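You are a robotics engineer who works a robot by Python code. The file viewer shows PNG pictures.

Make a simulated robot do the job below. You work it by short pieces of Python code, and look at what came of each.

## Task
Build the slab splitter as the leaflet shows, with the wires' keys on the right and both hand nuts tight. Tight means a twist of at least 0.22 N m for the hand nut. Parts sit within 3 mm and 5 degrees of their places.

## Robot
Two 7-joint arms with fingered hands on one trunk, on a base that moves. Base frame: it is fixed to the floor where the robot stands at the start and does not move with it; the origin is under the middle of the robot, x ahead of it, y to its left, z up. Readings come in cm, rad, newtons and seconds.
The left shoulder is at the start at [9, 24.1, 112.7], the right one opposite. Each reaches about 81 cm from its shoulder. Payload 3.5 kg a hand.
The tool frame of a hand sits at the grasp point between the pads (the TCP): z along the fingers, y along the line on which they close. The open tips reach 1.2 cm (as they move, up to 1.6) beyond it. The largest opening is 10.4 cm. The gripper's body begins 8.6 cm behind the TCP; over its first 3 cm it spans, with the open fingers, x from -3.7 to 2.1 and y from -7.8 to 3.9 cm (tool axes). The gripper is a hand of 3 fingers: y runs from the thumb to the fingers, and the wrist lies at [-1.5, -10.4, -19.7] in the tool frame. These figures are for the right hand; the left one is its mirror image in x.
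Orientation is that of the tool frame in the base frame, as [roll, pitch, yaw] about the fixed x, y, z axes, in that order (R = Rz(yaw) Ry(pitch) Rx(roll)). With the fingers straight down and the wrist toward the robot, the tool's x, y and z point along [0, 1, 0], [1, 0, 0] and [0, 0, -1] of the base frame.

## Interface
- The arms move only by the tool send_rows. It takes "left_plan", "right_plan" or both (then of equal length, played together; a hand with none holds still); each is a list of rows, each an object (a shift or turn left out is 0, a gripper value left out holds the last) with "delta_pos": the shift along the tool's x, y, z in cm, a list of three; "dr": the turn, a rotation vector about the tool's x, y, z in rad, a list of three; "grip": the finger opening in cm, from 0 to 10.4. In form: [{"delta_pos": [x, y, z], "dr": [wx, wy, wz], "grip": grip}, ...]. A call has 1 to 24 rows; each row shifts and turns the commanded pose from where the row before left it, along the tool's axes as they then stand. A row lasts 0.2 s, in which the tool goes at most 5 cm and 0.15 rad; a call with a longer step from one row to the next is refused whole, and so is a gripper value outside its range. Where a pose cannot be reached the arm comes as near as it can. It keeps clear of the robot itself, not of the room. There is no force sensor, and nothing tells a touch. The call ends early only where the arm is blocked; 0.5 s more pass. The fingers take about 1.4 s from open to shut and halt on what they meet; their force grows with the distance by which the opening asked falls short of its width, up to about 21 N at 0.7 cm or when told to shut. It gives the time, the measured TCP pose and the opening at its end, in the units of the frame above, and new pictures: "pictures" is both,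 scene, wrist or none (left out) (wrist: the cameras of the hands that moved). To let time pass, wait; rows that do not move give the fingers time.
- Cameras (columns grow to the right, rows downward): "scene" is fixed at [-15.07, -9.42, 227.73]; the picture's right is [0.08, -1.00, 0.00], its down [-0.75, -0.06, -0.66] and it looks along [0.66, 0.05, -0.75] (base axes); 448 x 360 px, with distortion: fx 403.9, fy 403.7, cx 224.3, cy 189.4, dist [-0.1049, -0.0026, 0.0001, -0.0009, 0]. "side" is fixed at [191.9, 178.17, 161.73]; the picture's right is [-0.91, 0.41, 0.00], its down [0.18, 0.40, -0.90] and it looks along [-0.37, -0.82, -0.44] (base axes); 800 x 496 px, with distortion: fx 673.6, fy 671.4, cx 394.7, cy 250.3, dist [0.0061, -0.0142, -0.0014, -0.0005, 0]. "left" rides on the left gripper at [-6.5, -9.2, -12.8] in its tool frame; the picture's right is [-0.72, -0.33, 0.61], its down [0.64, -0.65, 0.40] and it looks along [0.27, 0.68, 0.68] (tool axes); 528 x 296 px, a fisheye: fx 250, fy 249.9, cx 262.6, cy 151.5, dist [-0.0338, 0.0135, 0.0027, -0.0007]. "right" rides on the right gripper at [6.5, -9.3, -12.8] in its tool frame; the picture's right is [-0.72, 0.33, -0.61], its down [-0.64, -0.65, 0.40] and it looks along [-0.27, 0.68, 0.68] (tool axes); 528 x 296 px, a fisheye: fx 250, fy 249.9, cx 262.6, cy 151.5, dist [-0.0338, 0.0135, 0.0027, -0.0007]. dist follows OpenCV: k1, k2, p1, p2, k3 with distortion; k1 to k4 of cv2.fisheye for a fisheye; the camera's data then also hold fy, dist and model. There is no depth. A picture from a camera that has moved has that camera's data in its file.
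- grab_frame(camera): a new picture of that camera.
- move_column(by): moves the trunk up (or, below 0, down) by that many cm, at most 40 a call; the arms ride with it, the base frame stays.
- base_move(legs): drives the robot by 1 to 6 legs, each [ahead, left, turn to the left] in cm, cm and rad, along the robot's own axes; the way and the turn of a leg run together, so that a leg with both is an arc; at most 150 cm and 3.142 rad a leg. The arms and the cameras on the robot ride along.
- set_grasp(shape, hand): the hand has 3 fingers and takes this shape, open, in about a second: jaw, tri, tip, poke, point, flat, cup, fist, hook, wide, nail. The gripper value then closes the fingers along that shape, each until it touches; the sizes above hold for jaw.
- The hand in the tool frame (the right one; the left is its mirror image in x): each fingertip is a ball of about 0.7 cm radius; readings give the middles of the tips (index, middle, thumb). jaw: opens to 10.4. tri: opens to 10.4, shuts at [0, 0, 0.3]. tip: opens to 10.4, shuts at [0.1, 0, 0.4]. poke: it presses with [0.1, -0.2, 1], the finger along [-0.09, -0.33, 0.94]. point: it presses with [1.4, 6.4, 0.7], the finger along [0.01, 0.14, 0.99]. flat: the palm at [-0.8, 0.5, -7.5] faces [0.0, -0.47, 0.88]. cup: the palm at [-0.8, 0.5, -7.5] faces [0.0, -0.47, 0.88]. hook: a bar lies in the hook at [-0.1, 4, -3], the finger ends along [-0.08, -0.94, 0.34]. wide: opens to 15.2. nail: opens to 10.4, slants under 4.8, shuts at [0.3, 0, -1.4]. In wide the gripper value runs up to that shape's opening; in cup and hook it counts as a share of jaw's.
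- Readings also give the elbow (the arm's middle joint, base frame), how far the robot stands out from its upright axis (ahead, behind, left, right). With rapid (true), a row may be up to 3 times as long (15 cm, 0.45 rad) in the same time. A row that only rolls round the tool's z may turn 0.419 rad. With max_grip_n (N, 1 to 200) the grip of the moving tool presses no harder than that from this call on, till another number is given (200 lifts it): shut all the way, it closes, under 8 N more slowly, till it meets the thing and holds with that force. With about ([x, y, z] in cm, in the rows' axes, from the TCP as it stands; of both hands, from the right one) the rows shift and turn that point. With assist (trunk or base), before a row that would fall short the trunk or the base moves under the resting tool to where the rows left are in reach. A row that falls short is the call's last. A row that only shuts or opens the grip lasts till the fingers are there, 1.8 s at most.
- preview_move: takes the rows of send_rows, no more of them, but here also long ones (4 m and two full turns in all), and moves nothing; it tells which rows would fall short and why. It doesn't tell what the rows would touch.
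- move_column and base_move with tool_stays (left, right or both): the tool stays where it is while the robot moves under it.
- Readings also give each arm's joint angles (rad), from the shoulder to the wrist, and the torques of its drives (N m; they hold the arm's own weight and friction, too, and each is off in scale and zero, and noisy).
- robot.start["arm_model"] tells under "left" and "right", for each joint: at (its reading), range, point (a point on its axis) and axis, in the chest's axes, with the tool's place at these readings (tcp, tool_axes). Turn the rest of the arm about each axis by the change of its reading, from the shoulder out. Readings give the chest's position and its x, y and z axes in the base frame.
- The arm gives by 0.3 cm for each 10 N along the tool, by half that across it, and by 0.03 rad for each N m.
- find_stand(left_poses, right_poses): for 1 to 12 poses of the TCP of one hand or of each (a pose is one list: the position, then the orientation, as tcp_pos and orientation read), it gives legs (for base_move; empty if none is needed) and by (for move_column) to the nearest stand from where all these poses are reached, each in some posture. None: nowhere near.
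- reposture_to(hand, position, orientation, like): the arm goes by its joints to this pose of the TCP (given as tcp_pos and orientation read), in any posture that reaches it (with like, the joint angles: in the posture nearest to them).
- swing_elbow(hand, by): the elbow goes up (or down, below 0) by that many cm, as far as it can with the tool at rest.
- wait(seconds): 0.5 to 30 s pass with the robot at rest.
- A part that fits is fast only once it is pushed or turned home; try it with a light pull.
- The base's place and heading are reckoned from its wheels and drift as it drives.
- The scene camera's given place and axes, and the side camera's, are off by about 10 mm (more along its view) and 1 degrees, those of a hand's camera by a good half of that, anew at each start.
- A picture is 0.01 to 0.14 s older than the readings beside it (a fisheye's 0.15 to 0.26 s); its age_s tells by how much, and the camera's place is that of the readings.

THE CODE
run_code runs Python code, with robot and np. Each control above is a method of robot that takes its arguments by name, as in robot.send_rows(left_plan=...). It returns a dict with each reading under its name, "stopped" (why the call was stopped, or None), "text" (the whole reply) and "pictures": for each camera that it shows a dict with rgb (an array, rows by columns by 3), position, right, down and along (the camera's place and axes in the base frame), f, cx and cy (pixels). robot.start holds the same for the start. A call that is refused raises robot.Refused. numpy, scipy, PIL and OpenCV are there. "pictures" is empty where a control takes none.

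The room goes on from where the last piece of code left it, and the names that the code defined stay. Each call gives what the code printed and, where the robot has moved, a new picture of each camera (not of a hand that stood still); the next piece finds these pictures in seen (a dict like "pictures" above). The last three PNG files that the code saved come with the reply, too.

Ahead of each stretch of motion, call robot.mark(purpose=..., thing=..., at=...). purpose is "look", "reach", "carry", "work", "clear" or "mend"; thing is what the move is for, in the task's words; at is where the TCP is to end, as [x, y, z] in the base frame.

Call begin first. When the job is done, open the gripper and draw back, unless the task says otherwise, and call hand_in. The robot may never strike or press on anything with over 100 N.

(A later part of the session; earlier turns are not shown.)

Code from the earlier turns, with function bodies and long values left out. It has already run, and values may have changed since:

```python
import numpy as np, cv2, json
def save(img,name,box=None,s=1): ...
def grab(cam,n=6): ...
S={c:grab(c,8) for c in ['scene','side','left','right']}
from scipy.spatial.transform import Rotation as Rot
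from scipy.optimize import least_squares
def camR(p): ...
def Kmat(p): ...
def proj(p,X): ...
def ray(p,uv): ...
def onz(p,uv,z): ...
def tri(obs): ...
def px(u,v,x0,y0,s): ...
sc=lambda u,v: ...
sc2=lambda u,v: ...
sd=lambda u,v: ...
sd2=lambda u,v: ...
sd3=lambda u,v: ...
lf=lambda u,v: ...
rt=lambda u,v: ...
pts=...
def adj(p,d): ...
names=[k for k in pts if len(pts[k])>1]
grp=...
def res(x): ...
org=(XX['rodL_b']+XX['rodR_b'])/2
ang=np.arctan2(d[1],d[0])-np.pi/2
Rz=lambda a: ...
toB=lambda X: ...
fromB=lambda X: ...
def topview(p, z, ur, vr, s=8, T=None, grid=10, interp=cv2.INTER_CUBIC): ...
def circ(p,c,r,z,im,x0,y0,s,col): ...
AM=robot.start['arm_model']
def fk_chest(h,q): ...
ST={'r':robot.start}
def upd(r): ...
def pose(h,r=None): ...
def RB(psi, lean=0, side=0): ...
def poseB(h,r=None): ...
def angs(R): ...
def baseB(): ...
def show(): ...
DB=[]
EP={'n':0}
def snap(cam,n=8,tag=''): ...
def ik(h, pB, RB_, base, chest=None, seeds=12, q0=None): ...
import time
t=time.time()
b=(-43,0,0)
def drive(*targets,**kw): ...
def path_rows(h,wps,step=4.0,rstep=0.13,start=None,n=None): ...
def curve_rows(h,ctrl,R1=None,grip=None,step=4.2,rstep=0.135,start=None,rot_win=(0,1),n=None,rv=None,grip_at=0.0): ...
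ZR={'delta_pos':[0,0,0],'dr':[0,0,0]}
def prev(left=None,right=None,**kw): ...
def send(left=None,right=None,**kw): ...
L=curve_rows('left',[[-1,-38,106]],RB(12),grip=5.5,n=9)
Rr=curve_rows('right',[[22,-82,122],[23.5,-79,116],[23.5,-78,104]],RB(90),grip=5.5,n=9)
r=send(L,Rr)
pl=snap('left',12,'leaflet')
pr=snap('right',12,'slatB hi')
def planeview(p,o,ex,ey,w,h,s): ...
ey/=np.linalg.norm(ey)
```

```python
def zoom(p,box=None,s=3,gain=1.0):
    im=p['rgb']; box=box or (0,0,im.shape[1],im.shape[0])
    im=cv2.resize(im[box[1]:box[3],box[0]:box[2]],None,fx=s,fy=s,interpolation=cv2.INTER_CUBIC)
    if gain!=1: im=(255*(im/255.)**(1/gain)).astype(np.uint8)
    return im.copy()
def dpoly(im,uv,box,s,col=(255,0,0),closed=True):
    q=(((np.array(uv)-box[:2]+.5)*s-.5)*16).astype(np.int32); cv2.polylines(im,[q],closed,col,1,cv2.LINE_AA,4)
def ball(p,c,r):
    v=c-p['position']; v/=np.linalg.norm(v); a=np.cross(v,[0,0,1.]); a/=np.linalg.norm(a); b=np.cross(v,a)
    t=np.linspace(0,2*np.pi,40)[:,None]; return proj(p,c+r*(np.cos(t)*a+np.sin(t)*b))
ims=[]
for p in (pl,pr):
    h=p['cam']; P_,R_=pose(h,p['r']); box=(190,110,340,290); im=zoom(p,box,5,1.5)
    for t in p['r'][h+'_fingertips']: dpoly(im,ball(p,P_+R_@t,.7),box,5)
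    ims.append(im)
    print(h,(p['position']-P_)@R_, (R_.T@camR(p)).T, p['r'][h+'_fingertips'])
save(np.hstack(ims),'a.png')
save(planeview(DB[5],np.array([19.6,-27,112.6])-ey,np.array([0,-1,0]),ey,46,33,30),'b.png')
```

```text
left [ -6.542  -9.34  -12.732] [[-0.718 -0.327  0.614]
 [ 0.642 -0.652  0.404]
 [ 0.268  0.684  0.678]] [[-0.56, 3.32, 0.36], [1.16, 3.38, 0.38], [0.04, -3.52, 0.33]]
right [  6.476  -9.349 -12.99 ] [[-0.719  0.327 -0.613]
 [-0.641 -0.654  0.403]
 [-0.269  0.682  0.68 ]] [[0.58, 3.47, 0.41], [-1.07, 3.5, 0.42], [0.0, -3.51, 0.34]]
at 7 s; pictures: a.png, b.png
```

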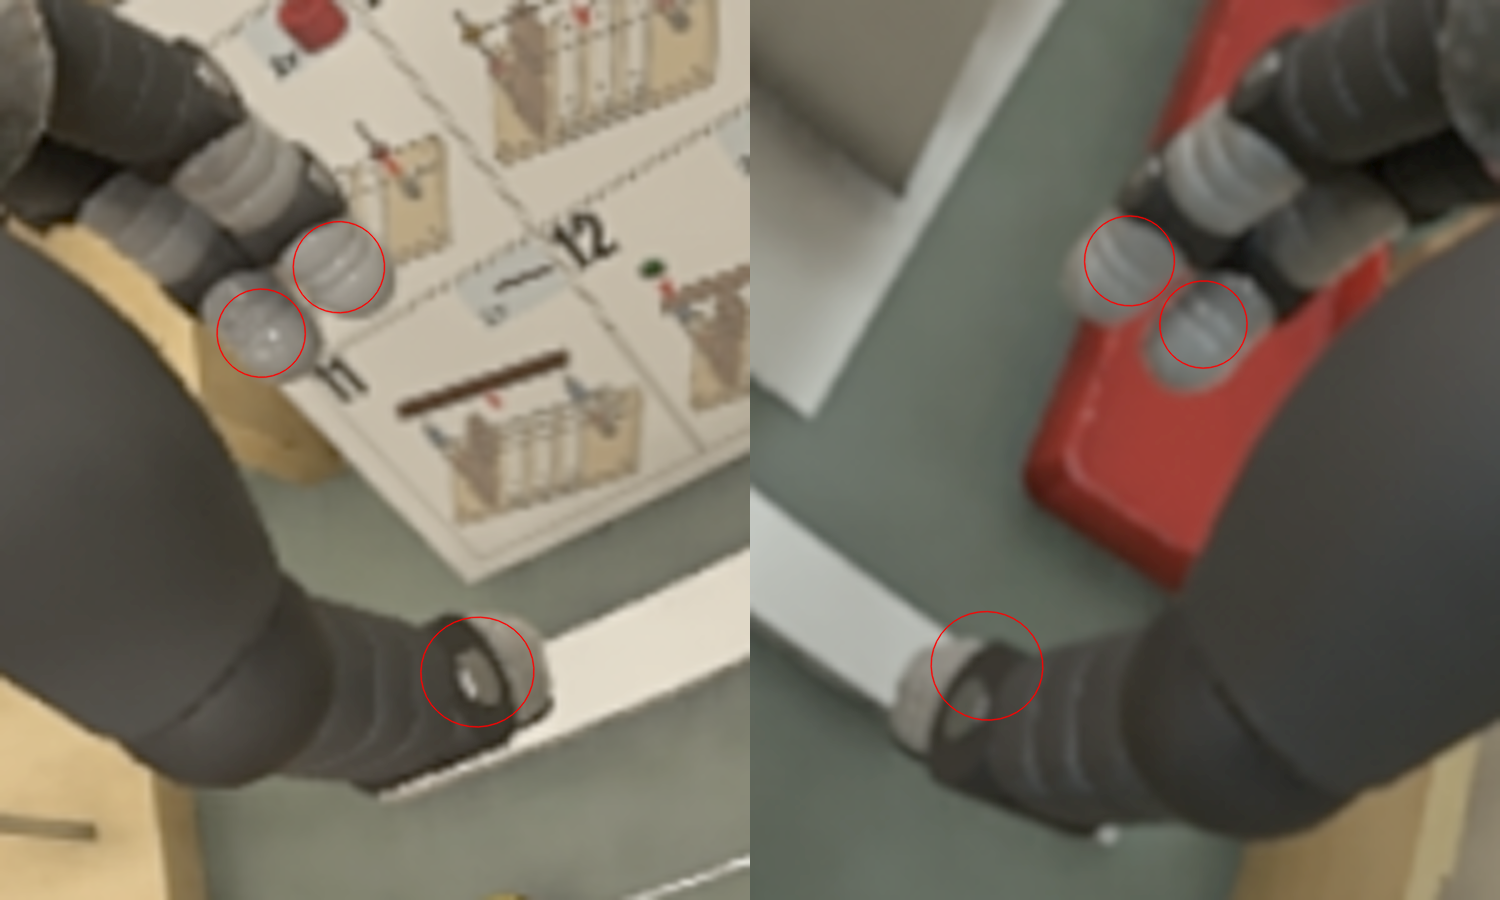

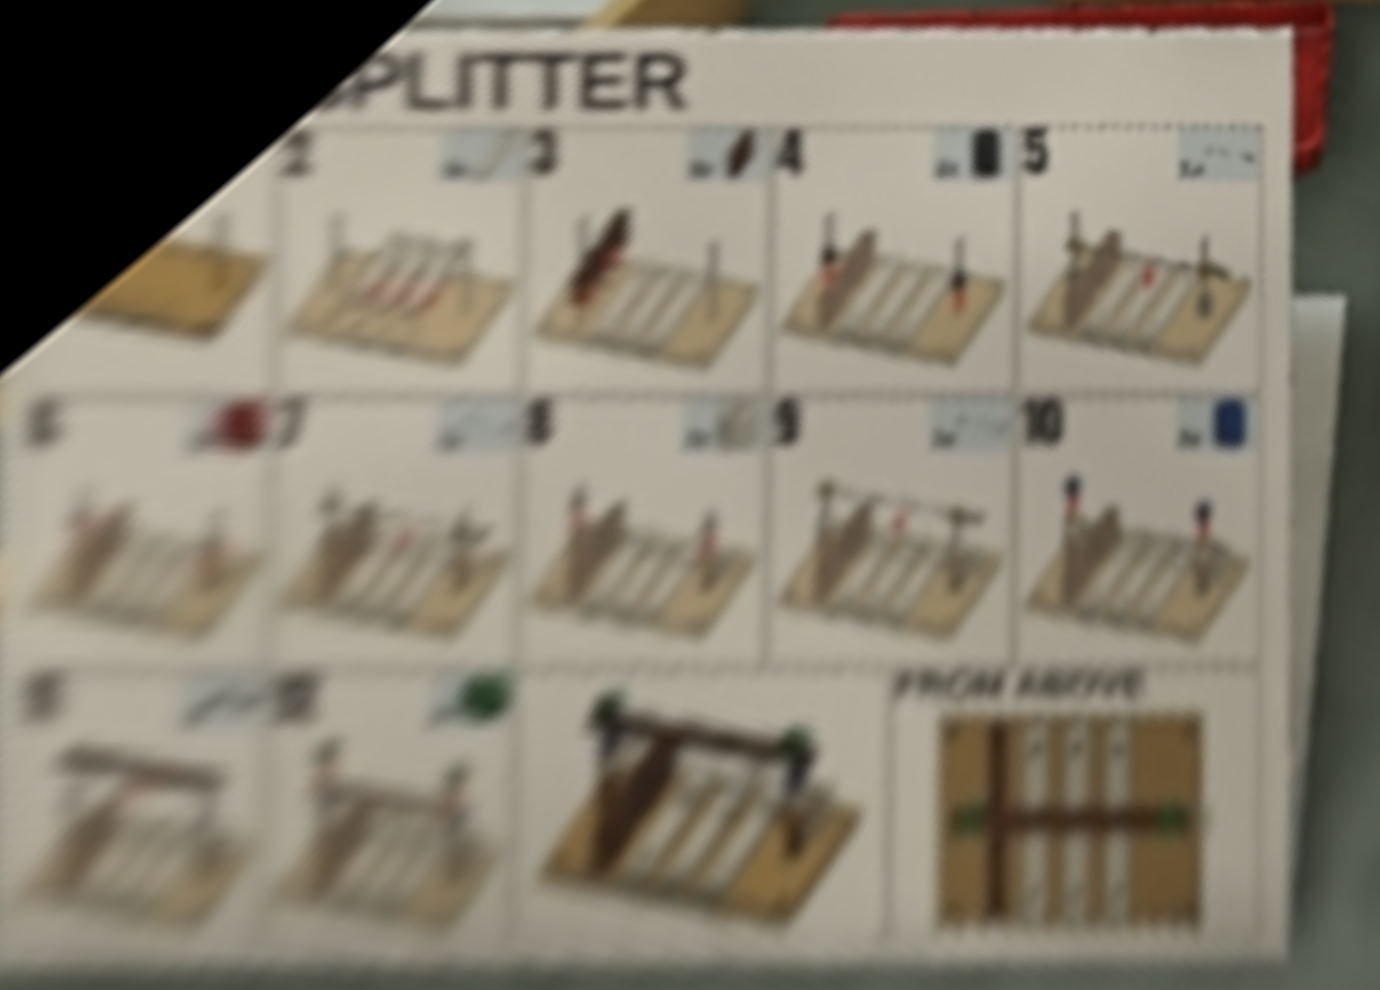

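```python
for p in DB:
    h=p['cam']; P_,R_=pose(h,p['r']); print(p['id'],h,p['tag'],(p['position']-P_)@R_, Rot.from_matrix(R_.T@camR(p)).as_rotvec())
for c in ['left','right']:
    q=seen[c]; print(c,q['position'],q['along'], robot.grab_frame(camera=c)['pictures'][c]['position'])
print(pl['position'],pr['position'])
r=upd(robot.wait(seconds=0.5)); show()
for c in ['left','right']:
    q=robot.grab_frame(camera=c)['pictures'][c]; P_,R_=pose(c); print(q['position'],(q['position']-P_)@R_,Rot.from_matrix(R_.T@camR(q)).as_rotvec())
```

```text
0 left start [ -6.516  -9.139 -12.755] [-0.682 -0.837 -2.347]
1 right start [  6.396  -9.409 -12.858] [-0.678  0.838  2.343]
2 left raised [ -6.442  -9.194 -12.882] [-0.677 -0.837 -2.345]
3 right raised [  6.349  -9.385 -13.003] [-0.678  0.836  2.347]
4 left stand1 [ -6.52   -9.314 -12.832] [-0.677 -0.834 -2.345]
5 right stand1 [  6.273  -9.291 -12.849] [-0.676  0.84   2.345]
6 left leaflet [ -6.542  -9.34  -12.732] [-0.678 -0.836 -2.344]
7 right slatB hi [  6.476  -9.349 -12.99 ] [-0.678  0.834  2.346]
left [ 71.21 -22.29 118.53] [ 0.736 -0.001 -0.677] [ 71.21 -22.29 118.53]
right [ 69.72 -70.4  116.86] [ 0.606  0.417 -0.677] [ 69.72 -70.4  116.86]
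[ 71.21 -22.29 118.53] [ 69.72 -70.4  116.86]
t 8.0 base [-42.256 -70.166  34.127] chest [32.87, -23.09, 127.32] pitch 4.6
left [ -0.85  -38.254 105.85 ] [12.137 -0.091  0.229] open 5.28 jaw elbow [-34.247 -23.744 120.41 ] q [1.384, 0.422, -1.288, 1.763, 0.857, -1.372, 0.895]
right [ 23.442 -78.142 103.94 ] [89.83   0.206  0.057] open 5.35 jaw elbow [   0.427 -100.445  117.06 ] q [0.862, 1.014, -0.4, 1.276, 1.59, -1.501, -0.962]
[ 71.2  -22.29 118.56] [ -6.551  -9.364 -12.721] [-0.679 -0.839 -2.345]
[ 69.71 -70.44 116.89] [  6.488  -9.352 -12.977] [-0.679  0.834  2.346]
at 8 s; pictures: scene, side
```

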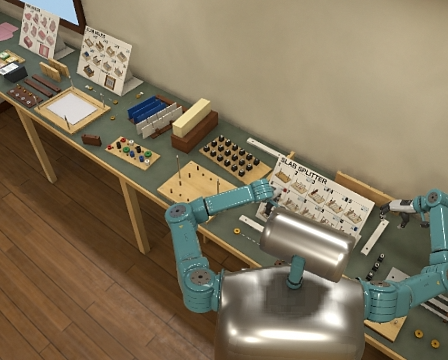

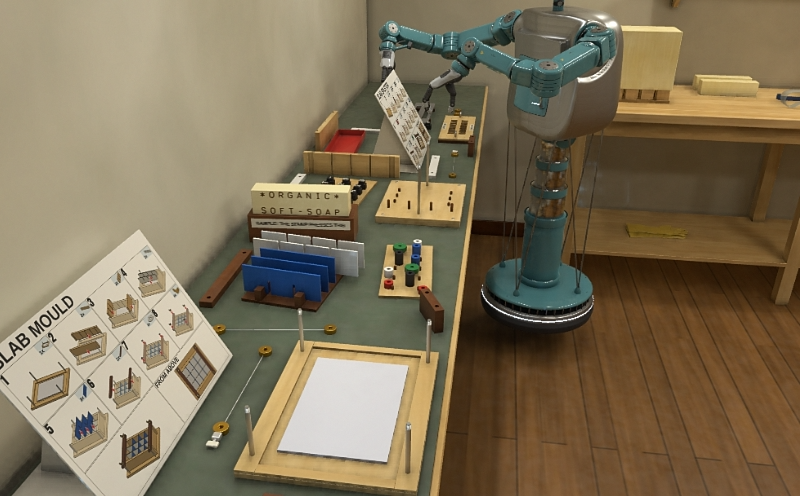

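```python
def fk_pose(h,r):
    A=np.array(r['chest axes']).T; U,_,Vt=np.linalg.svd(A); A=U@Vt
    p,R,_=fk_chest(h,r[h+'_joint angles']); U,_,Vt=np.linalg.svd(R); return A@p+r['chest position'],A@U@Vt
for p in DB:
    h=p['cam']; P_,R_=fk_pose(h,p['r']); P2,R2=pose(h,p['r']); print(p['id'],h,(p['position']-P_)@R_, Rot.from_matrix(R_.T@camR(p)).as_rotvec(),'tcp-fk',(P2-P_)@R_,Rot.from_matrix(R_.T@R2).as_rotvec())
save(zoom(DB[4],(210,40,528,296),4.5,1.2),'a.png')
save(zoom(DB[5],(0,0,300,296),4.2,1.2),'b.png')
save(zoom(DB[7],(0,0,340,296),4.2,1.2),'c.png')
```

```text
0 left [ -6.496  -9.07  -12.679] [-0.68  -0.838 -2.344] tcp-fk [-0.02   0.101  0.073] [-0.001 -0.001  0.004]
1 right [  6.397  -9.274 -12.801] [-0.678  0.838  2.345] tcp-fk [0.006 0.13  0.063] [-0.     0.001  0.001]
2 left [ -6.483  -9.267 -12.795] [-0.678 -0.835 -2.346] tcp-fk [-0.025 -0.088  0.09 ] [ 0.001  0.001 -0.001]
3 right [  6.334  -9.298 -12.875] [-0.679  0.838  2.347] tcp-fk [-0.023  0.1    0.115] [-0.001 -0.     0.001]
4 left [ -6.488  -9.322 -12.798] [-0.679 -0.835 -2.346] tcp-fk [ 0.059 -0.003  0.017] [-0.001  0.001 -0.002]
5 right [  6.399  -9.319 -12.757] [-0.678  0.836  2.343] tcp-fk [ 0.105 -0.043  0.093] [ 0.002 -0.003 -0.002]
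6 left [ -6.527  -9.328 -12.77 ] [-0.678 -0.84  -2.344] tcp-fk [ 0.014  0.039 -0.058] [-0.003 -0.001 -0.001]
7 right [  6.56   -9.404 -12.905] [-0.679  0.836  2.346] tcp-fk [ 0.082 -0.035  0.07 ] [-0.002  0.     0.   ]
at 8 s; pictures: a.png, b.png, c.png
```

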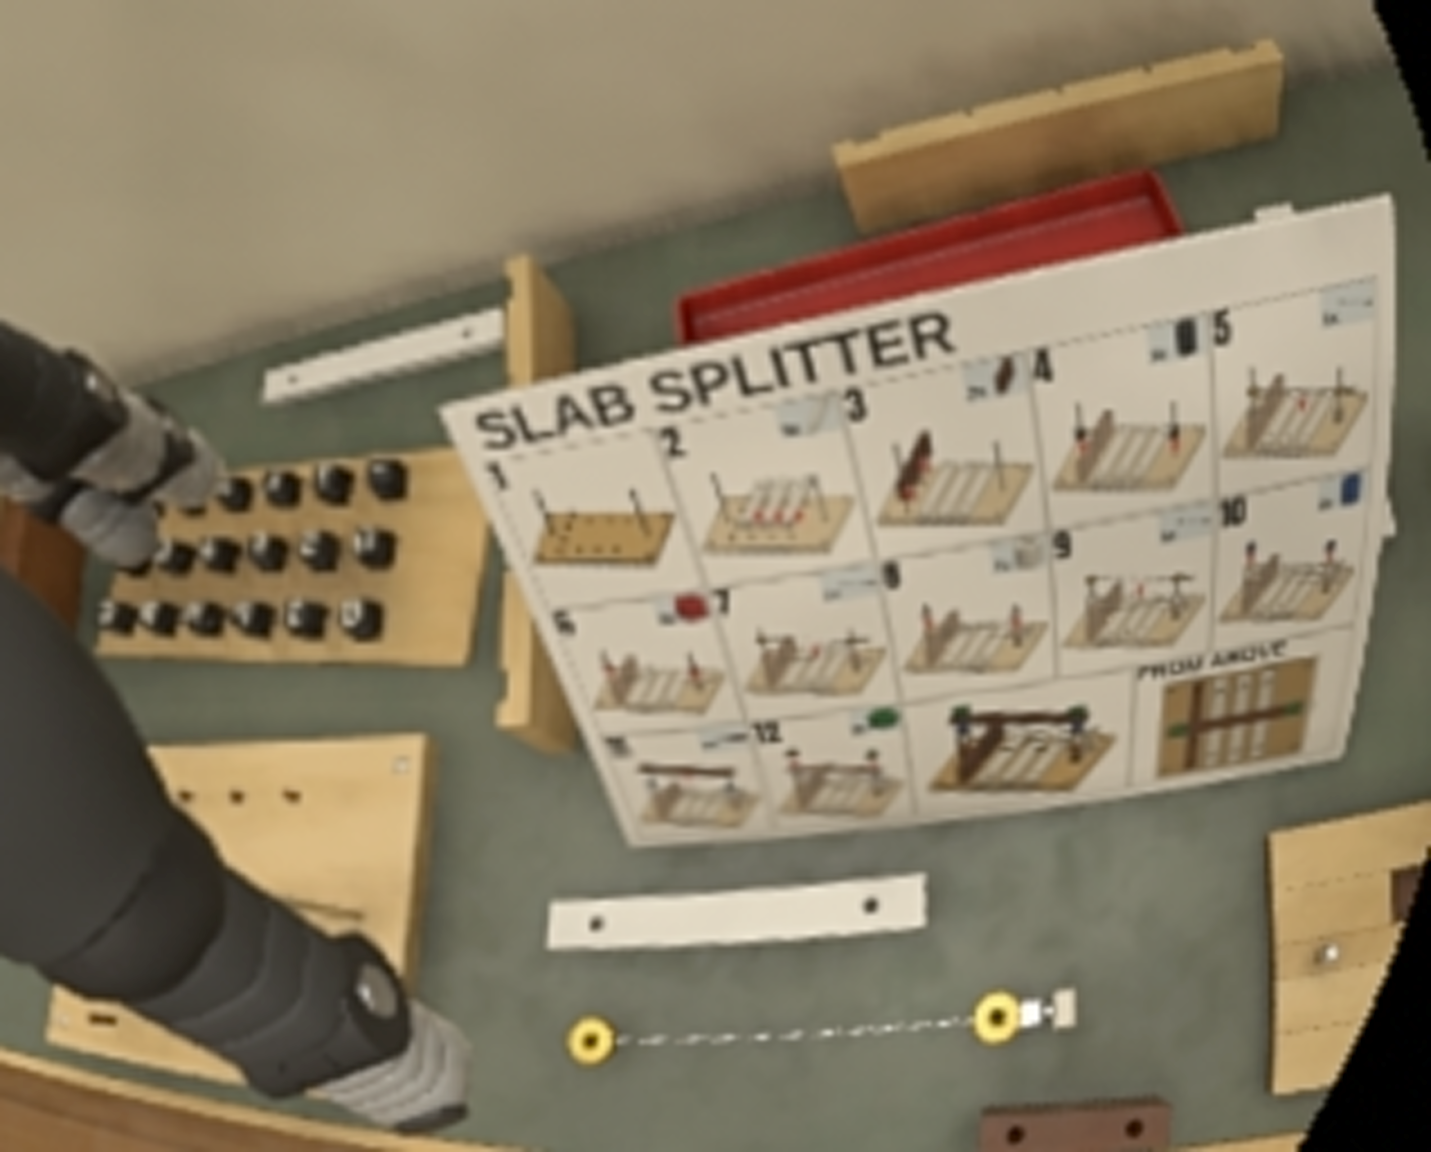

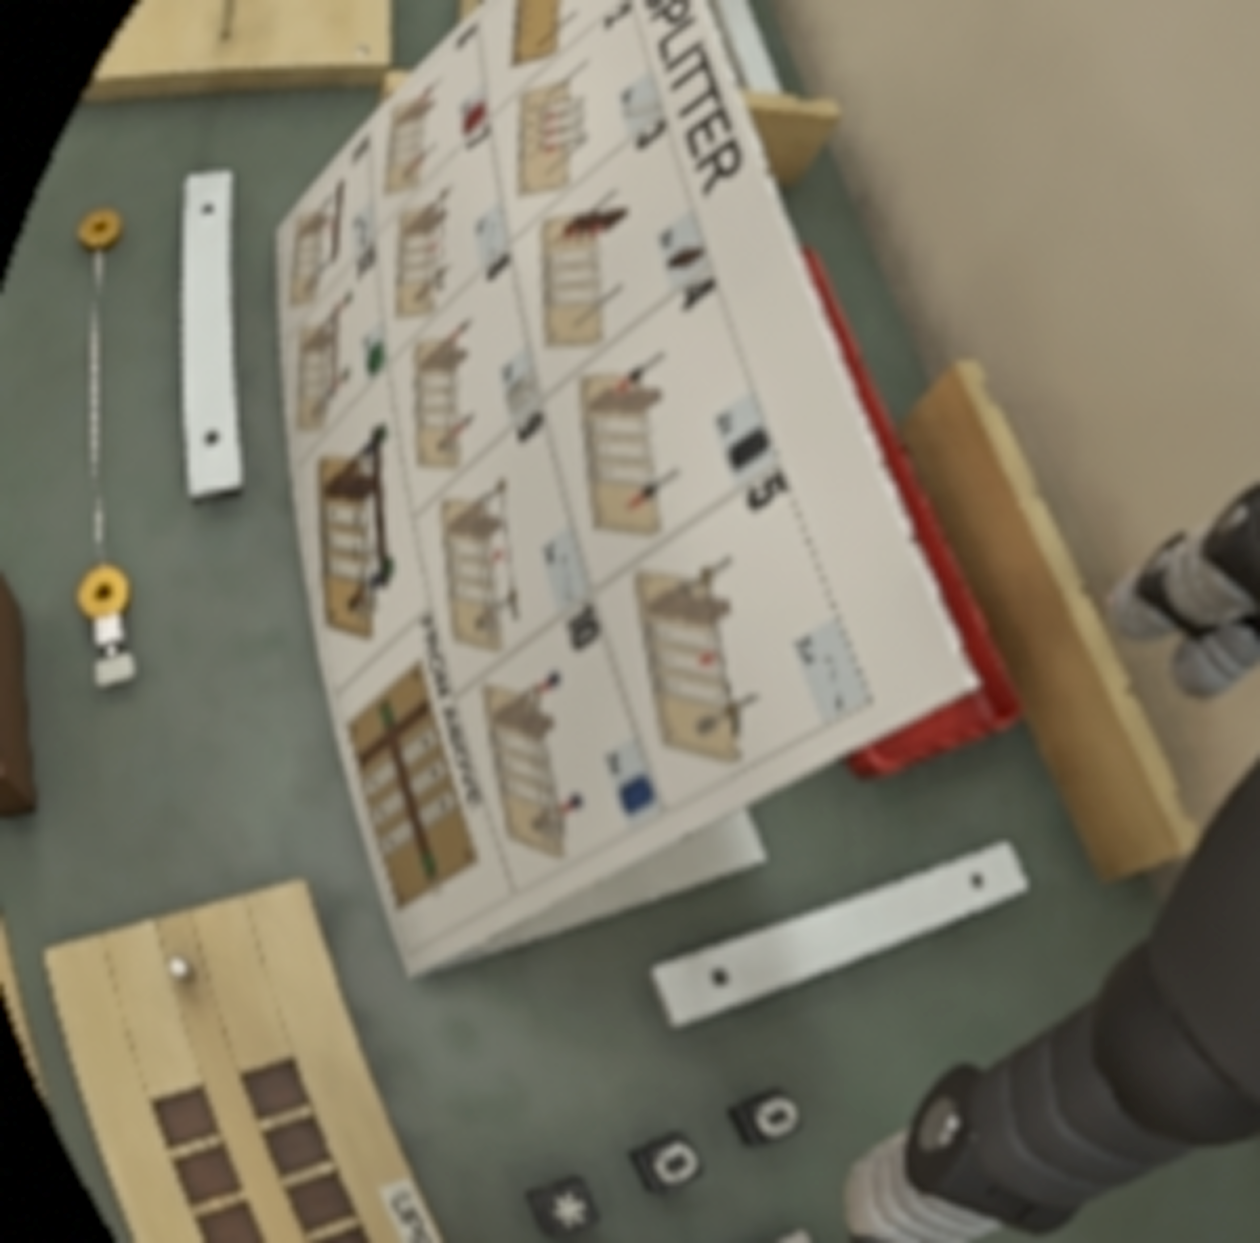

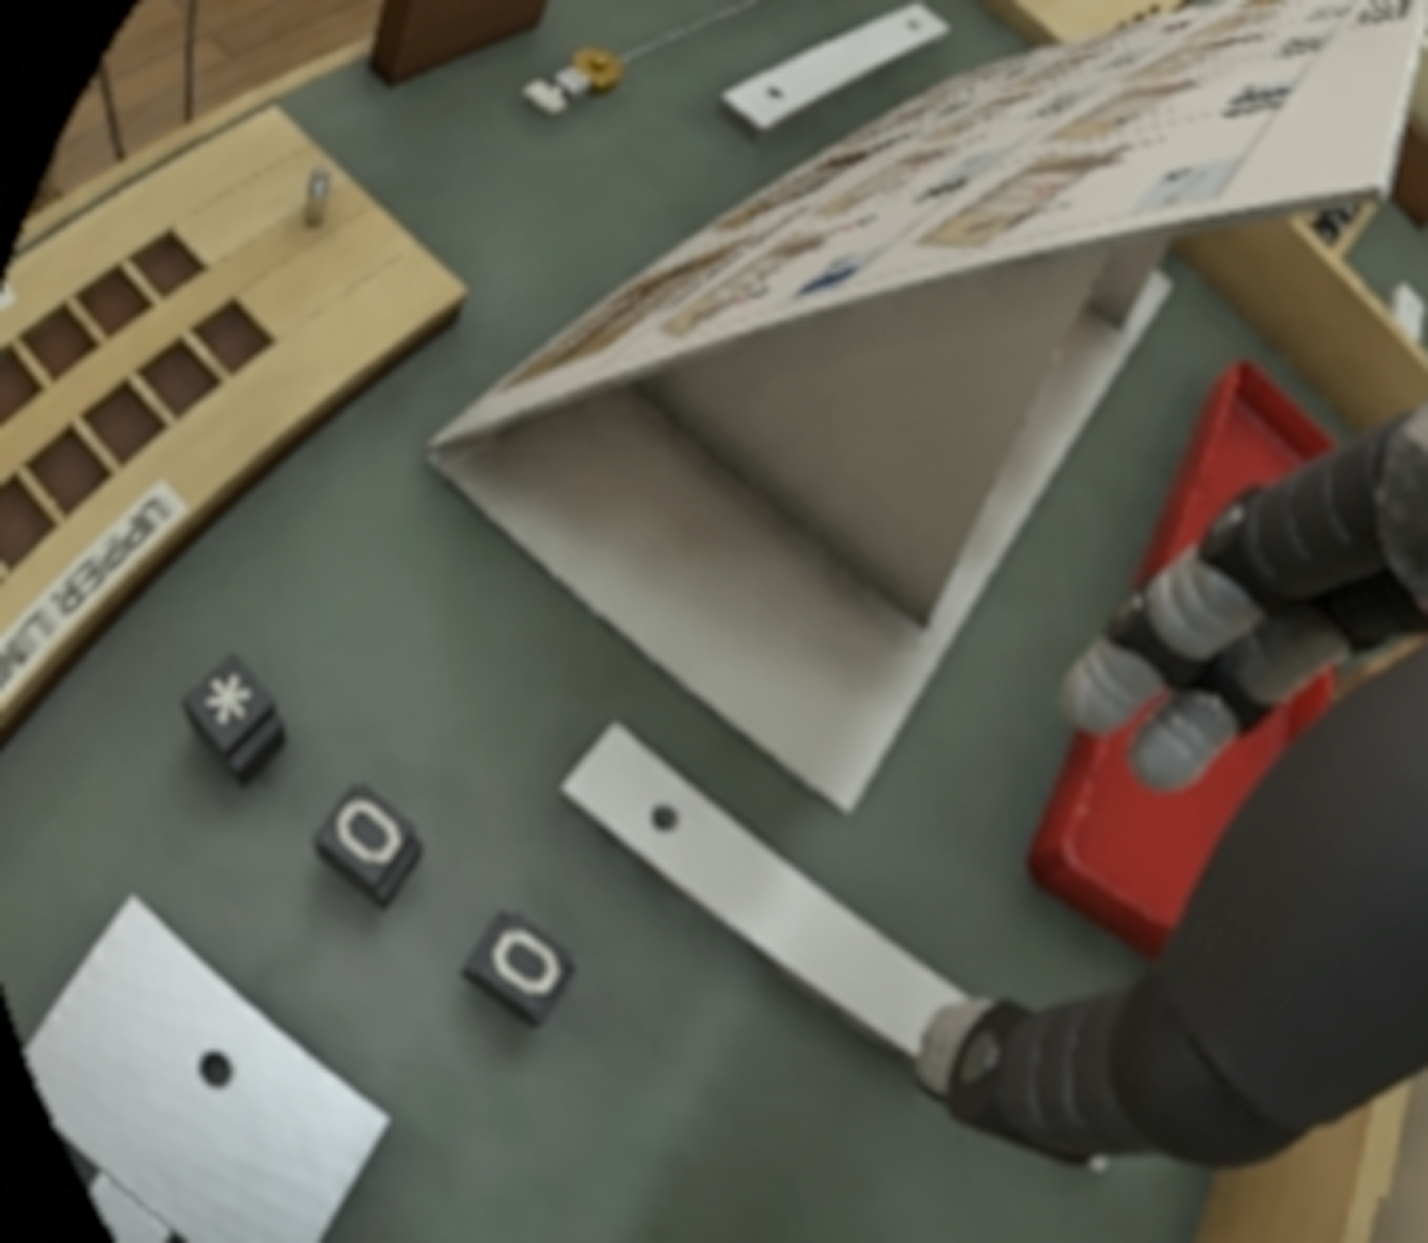

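```python
import scipy.sparse as sp
# nominal mounts (mean of given camera data in the tool frame)
MNT={}
for h in ['left','right']:
    a=[];b=[]
    for p in DB:
        if p['cam']==h:
            for P_,R_ in (fk_pose(h,p['r']),pose(h,p['r'])): a.append((p['position']-P_)@R_); b.append(R_.T@camR(p))
    MNT[h]=(np.mean(a,0),Rot.from_matrix(np.array(b)).mean().as_matrix())
print(MNT)
def fused(h,r,p=None):
    c=[fk_pose(h,r),pose(h,r)]; w=[.8,1]
    if p is not None:
        Rt=camR(p)@MNT[h][1].T; c.append((p['position']-Rt@MNT[h][0],Rt)); w.append(1)
    w=np.array(w)/np.sum(w)
    return sum(a[0]*x for a,x in zip(c,w)),Rot.from_matrix(np.array([a[1] for a in c])).mean(w).as_matrix()
for c in ['scene','side']:
    p=S[c]; p.update(cam=c,ep=0,tag='fixed',id=len(DB)); DB.append(p)
CAL={'he':{'left':np.zeros(6),'right':np.zeros(6)},'ep':{0:np.array([org[0],org[1],ang]),1:np.array([org[0],org[1],ang])},'pic':{},'X':{}}
def ep_of(n):
    while n not in CAL['ep']: CAL['ep'][n]=ep_of(n-1).copy()
    return CAL['ep'][n]
def toolB(p,d=None,e=None):
    if 'tool' not in p: p['tool']=fused(p['cam'],p['r'],p)
    d=CAL['pic'].get(p['id'],np.zeros(6)) if d is None else d; e=ep_of(p['ep']) if e is None else e
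    P_,R_=p['tool']; Q=Rz(-e[2])
    return Q@(P_-[e[0],e[1],0])+d[:3], Rot.from_rotvec(d[3:]).as_matrix()@Q@R_
def mount(h,he=None):
    he=CAL['he'][h] if he is None else he
    return MNT[h][0]+he[:3],Rot.from_rotvec(he[3:]).as_matrix()@MNT[h][1]
def cB(p,d=None,e=None,he=None):
    """camera in the bench frame"""
    q={k:p[k] for k in('rgb','f','fy','cx','cy','dist','model')}
    if p['cam'] in('scene','side'):
        d=CAL['pic'].get(p['cam'],np.zeros(6)) if d is None else d; e=CAL['ep'][0] if e is None else e; Q=Rz(-e[2])
        pos=Q@(p['position']-[e[0],e[1],0])+d[:3]; R=Rot.from_rotvec(d[3:]).as_matrix()@Q@camR(p)
    else:
        P_,R_=toolB(p,d,e); m,M=mount(p['cam'],he); pos=P_+R_@m; R=R_@M
    q['position']=pos; q['right'],q['down'],q['along']=R.T; return q
def cT(p):
    """camera in the tool frame"""
    q={k:p[k] for k in('rgb','f','fy','cx','cy','dist','model')}; m,M=mount(p['cam']); q['position']=m; q['right'],q['down'],q['along']=M.T; return q
OBS={}  # (pic id, name) -> (uv, sigma)
CONS=[] # (names, function of the points -> residuals)
def BA(pics=None,free_he=True,fixX=(),verbose=True,fix_ep=()):
    ids=sorted({i for i,n in OBS if pics is None or i in pics})
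    cnt={}
    for i,n in OBS:
        if i in ids: cnt[n]=cnt.get(n,0)+1
    nm=[n for n in cnt if cnt[n]>1 or n in CAL['X']]
    for n in nm:
        if n not in CAL['X']: CAL['X'][n]=tri([(cB(DB[i]),OBS[i,n][0]) for i in ids if (i,n) in OBS])[0]
    key=lambda i: DB[i]['cam'] if DB[i]['cam'] in('scene','side') else i
    var=[]
    if free_he: var+=[('he',h) for h in('left','right')]
    var+=[('ep',e) for e in sorted({0 if isinstance(key(i),str) else DB[i]['ep'] for i in ids}) if e not in fix_ep]
    var+=[('pic',k) for k in dict.fromkeys(key(i) for i in ids)]+[('X',n) for n in nm if n not in fixX]
    for t,k in var:
        if t=='pic': CAL['pic'].setdefault(k,np.zeros(6))
        if t=='ep': ep_of(k)
    sl={}; o=0
    for v in var: n=len(CAL[v[0]][v[1]]); sl[v]=slice(o,o+n); o+=n
    x=np.concatenate([CAL[t][k] for t,k in var]); N=len(x)
    get=lambda x,t,k: x[sl[t,k]] if (t,k) in sl else CAL[t][k]
    per={i:[n for n in nm if (i,n) in OBS] for i in ids}
    def cam_of(x,i):
        p=DB[i]; fx=isinstance(key(i),str)
        return cB(p,get(x,'pic',key(i)),get(x,'ep',0 if fx else p['ep']),None if fx else get(x,'he',p['cam']))
    for it in range(12):
        H=np.zeros((N,N)); g=np.zeros(N); errs={}
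        for i in ids:
            ns=per[i]
            if not ns: continue
            p=DB[i]; X=np.array([get(x,'X',n) for n in ns]); uv=np.array([OBS[i,n][0] for n in ns]); sg=np.array([OBS[i,n][1] for n in ns])
            c=cam_of(x,i); u0=proj(c,X); e=u0-uv
            for n,ee in zip(ns,e): errs[i,n]=ee
            z=np.linalg.norm(e,axis=1)/sg; w=1/sg/np.sqrt(np.sqrt(1+(z/1.5)**2) if it<3 else (1+(z/2.5)**2))
            vs=[v for v in [('pic',key(i)),('ep',0 if isinstance(key(i),str) else p['ep']),('he',p['cam'])] if v in sl]
            idx=np.concatenate([np.arange(N)[sl[v]] for v in vs]); Jc=[]
            for j in idx:
                x2=x.copy(); x2[j]+=1e-5; Jc.append((proj(cam_of(x2,i),X)-u0)/1e-5)
            Jc=np.stack(Jc,2)*w[:,None,None]; JX=np.stack([(proj(c,X+1e-4*np.eye(3)[j])-u0)/1e-4 for j in range(3)],2)*w[:,None,None]; ew=e*w[:,None]
            H[np.ix_(idx,idx)]+=np.einsum('nki,nkj->ij',Jc,Jc); g[idx]+=np.einsum('nki,nk->i',Jc,ew)
            for a,n in enumerate(ns):
                if ('X',n) in sl:
                    s=sl['X',n]; H[s,s]+=JX[a].T@JX[a]; g[s]+=JX[a].T@ew[a]; M=Jc[a].T@JX[a]; H[idx,s]+=M; H[s,idx]+=M.T
        for (t,k) in var:
            s=sl[t,k]
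            if t=='he': sg=np.r_[[.35]*3,[.007]*3]; m=0
            elif t=='pic': sg=np.r_[[.8]*3,[.012]*3] if isinstance(k,str) else np.r_[[.035]*3,[.0012]*3]; m=0
            elif t=='ep': sg=np.array([20,20,.2]); m=x[s]
            else: sg=np.array([20.]*3); m=x[s]
            H[s,s]+=np.diag(1/sg**2); g[s]+=(x[s]-m)/sg**2
        for ns,f in CONS:
            if not all(n in CAL['X'] for n in ns): continue
            X=np.array([get(x,'X',n) for n in ns]); r0=np.atleast_1d(f(X)); J=[];idx=[]
            for a,n in enumerate(ns):
                if ('X',n) in sl:
                    for j in range(3):
                        X2=X.copy(); X2[a,j]+=1e-4; J.append((np.atleast_1d(f(X2))-r0)/1e-4); idx.append(sl['X',n].start+j)
            if idx: J=np.array(J).T; H[np.ix_(idx,idx)]+=J.T@J; g[idx]+=J.T@r0
        dx=np.linalg.solve(H,-g); x=x+dx
        if np.abs(dx).max()<2e-4 and it>3: break
    for t,k in var: CAL[t][k]=x[sl[t,k]].copy()
    Cv=np.sqrt(np.diag(np.linalg.inv(H))); BA.sd={v:Cv[sl[v]] for v in var}; BA.errs=errs
    if verbose:
        for v in var:
            if v[0] in('he','ep'): print(v,np.round(CAL[v[0]][v[1]],4).tolist(),'sd',np.round(BA.sd[v],4).tolist())
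        for i in ids[-verbose:] if verbose>1 else ids:
            e=np.array([errs[i,n] for n in per[i]])
            if len(e): print('pic',i,DB[i]['cam'],DB[i]['tag'],len(e),'med %.2f'%np.median(np.linalg.norm(e,axis=1)),CAL['pic'][key(i)],[(n,errs[i,n].round(1).tolist()) for n in per[i] if np.linalg.norm(errs[i,n])>3.5*OBS[i,n][1]][:5])
    sync()
def sync():
    global org,ang
    e=ep_of(EP['n']); org=np.array([e[0],e[1],0]); ang=e[2]
idm={'scene':8,'side':9,'left':0,'right':1}
for k in names:
    for c,uv in pts[k]: OBS[idm[c],k]=(np.array(uv),0.5)
def add(i,box,s,sg=0.4,**kw):
    for n,(u,v) in kw.items(): OBS[i,n]=(np.array(px(u,v,box[0],box[1],s)),sg)
add(4,(210,40),4.5,eyeA_L=(591,1040),eyeA_R=(997,1017),slatA_h1=(596,923),slatA_h2=(870,905),fenceA_h1=(1015,1134),fenceA_h2=(1133,1128),leaf_TL=(439,409),leaf_TR=(1390,194),leaf_BL=(632,846),leaf_BR=(1342,757),brd_BR=(426,734),stamp_c=(1270,835),slatC_h1=(293,379),slatC_h2=(467,332),stamp_e=(1277,1093))
add(5,(0,0),4.2,eyeA_L=(99,226),eyeA_R=(103,591),slatA_h1=(207,209),slatA_h2=(211,438),leaf_TR=(977,685),leaf_BR=(410,975),leaf_BL=(277,230),stamp_c=(305,880),stamp_e=(46,948),slatB_h1=(719,976),slatB_h2=(976,880),star=(567,1210),O1=(675,1164),O2=(777,1116),foot=(767,859),brd_FR=(84,82) )
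OBS.pop((5,'brd_FR'))
add(7,(0,0),4.2,eyeA_R=(598,64),slatA_h1=(912,24),slatA_h2=(775,92),leaf_TR=(1380,188),leaf_BR=(430,445),stamp_c=(467,291),stamp_e=(276,105),slatB_h1=(664,817),star=(227,698),O1=(366,833),O2=(526,962),foot=(850,811),gray_h=(216,1069))
add(8,(140,90),4,0.5,slatB_h1=(907,634),slatB_h2=(974,537),slatC_h1=(451,206),slatC_h2=(556,261),gray_h=(1012,749),O1=(948,699),O2=(968,663))
CONS.append((['rodR_b','rodL_b'],lambda X:np.r_[X[:,0]/.005,X[:,1].sum()/.005,(X[0,2]-X[1,2])/.01]))
CONS.append((['rodL_t','rodL_b'],lambda X:(X[0,:2]-X[1,:2])/.02))
for g in list(grp.values())+[['slatA_h1','slatA_h2','slatB_h1','slatB_h2','slatC_h1','slatC_h2']]: CONS.append((g,lambda X:(X[:,2]-X[:,2].mean())/.02))
CONS.append((['brd_FL','brd_BL','brd_BR','brd_FR'],lambda X:np.r_[X[0,0]-X[3,0],X[1,0]-X[2,0],X[0,1]-X[1,1],X[2,1]-X[3,1]]/.03))
BA()
for n in CAL['X']: print(n,CAL['X'][n],BA.sd.get(('X',n)))
```

```text
{'left': (array([ -6.502,  -9.247, -12.78 ]), array([[-0.719,  0.641,  0.269],
       [-0.326, -0.653,  0.684],
       [ 0.614,  0.404,  0.678]])), 'right': (array([  6.398,  -9.341, -12.88 ]), array([[-0.719, -0.641, -0.268],
       [ 0.326, -0.653,  0.684],
       [-0.613,  0.405,  0.678]]))}
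('he', 'left') [-0.2131, -0.0163, -0.2746, 0.0083, -0.0065, -0.0013] sd [0.2235, 0.1721, 0.2399, 0.0026, 0.0032, 0.0033]
('he', 'right') [-0.5495, 0.0612, 0.315, -0.0027, -0.0039, -0.001] sd [0.1462, 0.1435, 0.2446, 0.0028, 0.0027, 0.0034]
('ep', 0) [105.1293, 11.4176, -0.5852] sd [0.2485, 0.239, 0.0041]
('ep', 1) [104.7546, 12.3076, -0.5862] sd [0.2611, 0.2633, 0.0045]
pic 0 left start 12 med 0.23 [ 0.019 -0.     0.003 -0.    -0.001  0.   ] []
pic 1 right start 8 med 0.37 [-0.018 -0.001 -0.029 -0.001  0.001  0.001] []
pic 4 left stand1 15 med 0.19 [-0.018 -0.001 -0.     0.     0.001 -0.   ] []
pic 5 right stand1 15 med 0.21 [ 0.015 -0.005 -0.025 -0.001 -0.001  0.002] []
pic 7 right slatB hi 13 med 0.37 [ 0.003  0.006  0.05   0.001  0.002 -0.003] [('eyeA_R', [1.6, -0.1]), ('slatA_h1', [2.2, 0.9]), ('slatA_h2', [1.5, 0.1])]
pic 8 scene fixed 40 med 0.25 [-0.5   -0.334  0.039 -0.007 -0.    -0.004] []
pic 9 side fixed 26 med 0.14 [ 0.172  1.035  0.093  0.     0.004 -0.013] []
eyeA_L [ -6.952 -27.335  86.188] [0.14 0.17 0.3 ]
eyeA_R [ -6.147 -50.573  86.191] [0.197 0.201 0.3  ]
rodR_b [  0.    -11.654  87.414] [0.005 0.12  0.298]
rodL_b [-0.    11.654 87.414] [0.005 0.12  0.298]
rodL_t [  0.001  11.655 101.64 ] [0.02  0.121 0.308]
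brd_FL [-12.086  14.83   87.412] [0.117 0.2   0.298]
brd_BL [12.001 14.829 87.413] [0.114 0.2   0.298]
brd_BR [ 12.004 -15.168  87.412] [0.114 0.151 0.298]
brd_FR [-12.088 -15.166  87.411] [0.117 0.152 0.298]
eyeB_near [11.16  72.526 86.19 ] [0.254 0.329 0.3  ]
eyeB_far [33.858 76.024 86.189] [0.302 0.36  0.3  ]
eyeC_r [21.901 82.309 86.191] [0.294 0.349 0.3  ]
eyeC_l [ 21.925 105.188  86.191] [0.357 0.376 0.3  ]
green1 [ 1.97  34.953 88.144] [0.17  0.287 0.324]
green2 [-2.58  45.869 88.082] [0.187 0.307 0.324]
fenceA_h1 [-11.906 -51.798  90.701] [0.206 0.213 0.286]
fenceA_h2 [-12.086 -57.881  90.699] [0.224 0.223 0.286]
slatA_h1 [  0.01  -27.165  86.471] [0.14  0.167 0.306]
slatA_h2 [  0.332 -43.356  86.469] [0.178 0.187 0.306]
mould_a [15.92  79.099 86.956] [0.282 0.374 0.343]
mould_b [-11.973  79.113  87.127] [0.266 0.396 0.347]
mould_c [-12.178 114.911  86.835] [0.364 0.446 0.382]
tray_a [ 6.1   30.429 86.041] [0.167 0.274 0.304]
tray_b [-6.004 29.215 86.042] [0.161 0.269 0.304]
tray_c [ 3.69  57.355 86.041] [0.213 0.301 0.304]
fenceB_h1 [-7.816 62.336 90.699] [0.222 0.327 0.287]
fenceB_h2 [-10.46   67.839  90.702] [0.236 0.339 0.287]
leaf_TL [ 19.788 -28.627 111.747] [0.182 0.21  0.303]
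leaf_TR [ 20.085 -71.148 111.833] [0.268 0.256 0.253]
leaf_BL [  4.61  -28.93   85.921] [0.16  0.183 0.341]
leaf_BR [  4.884 -71.152  85.617] [0.26  0.238 0.311]
stamp_c [  1.428 -66.177  86.89 ] [0.244 0.228 0.301]
stamp_d [   1.642 -101.509   86.96 ] [0.381 0.368 0.412]
slatC_h1 [42.989  0.008 86.469] [0.251 0.268 0.307]
slatC_h2 [ 42.985 -16.226  86.469] [0.241 0.251 0.307]
stamp_e [-11.68  -66.19   86.874] [0.253 0.238 0.312]
slatB_h1 [ 19.123 -75.867  86.467] [0.285 0.256 0.307]
slatB_h2 [ 35.275 -76.301  86.469] [0.32  0.291 0.307]
star [  7.21  -82.715  88.179] [0.305 0.266 0.348]
O1 [ 12.704 -82.739  88.476] [0.302 0.268 0.351]
O2 [ 18.112 -82.655  88.582] [0.308 0.272 0.372]
foot [ 24.192 -71.251  85.857] [0.284 0.268 0.379]
gray_h [ 12.868 -90.381  86.752] [0.329 0.294 0.429]
at 8 s; pictures: none, as the robot has not moved
```

```python
rows_=[]
for i in (4,6,5,7):
    p=DB[i]; h=p['cam']; c=cT(p); row=[]
    for t in p['r'][h+'_fingertips']:
        uv=proj(c,t)[0]; x0,y0=int(uv[0])-18,min(int(uv[1])-18,296-36); box=(x0,y0,x0+36,y0+36); im=zoom(p,box,10,1.5)
        dpoly(im,ball(c,np.array(t),.75),box,10); row.append(im); print(i,h,t,box,((uv-box[:2]+.5)*10-.5).round())
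    rows_.append(np.hstack(row))
save(np.vstack(rows_),'a.png')
```

```text
4 left [-0.54, 5.74, 0.37] (229, 127, 265, 163) [188. 189.]
4 left [1.16, 5.9, 0.39] (215, 138, 251, 174) [187. 194.]
4 left [-0.01, -5.92, 0.22] (280, 260, 316, 296) [188. 185.]
6 left [-0.56, 3.32, 0.36] (238, 147, 274, 183) [189. 186.]
6 left [1.16, 3.38, 0.38] (223, 160, 259, 196) [185. 185.]
6 left [0.04, -3.52, 0.33] (265, 227, 301, 263) [192. 191.]
5 right [0.57, 5.7, 0.28] (253, 119, 289, 155) [189. 186.]
5 right [-1.19, 5.97, 0.38] (268, 131, 304, 167) [188. 189.]
5 right [0.05, -5.88, 0.21] (197, 253, 233, 289) [189. 189.]
7 right [0.58, 3.47, 0.41] (243, 137, 279, 173) [189. 193.]
7 right [-1.07, 3.5, 0.42] (258, 151, 294, 187) [192. 186.]
7 right [0.0, -3.51, 0.34] (213, 220, 249, 256) [185. 188.]
at 8 s; pictures: a.png
```

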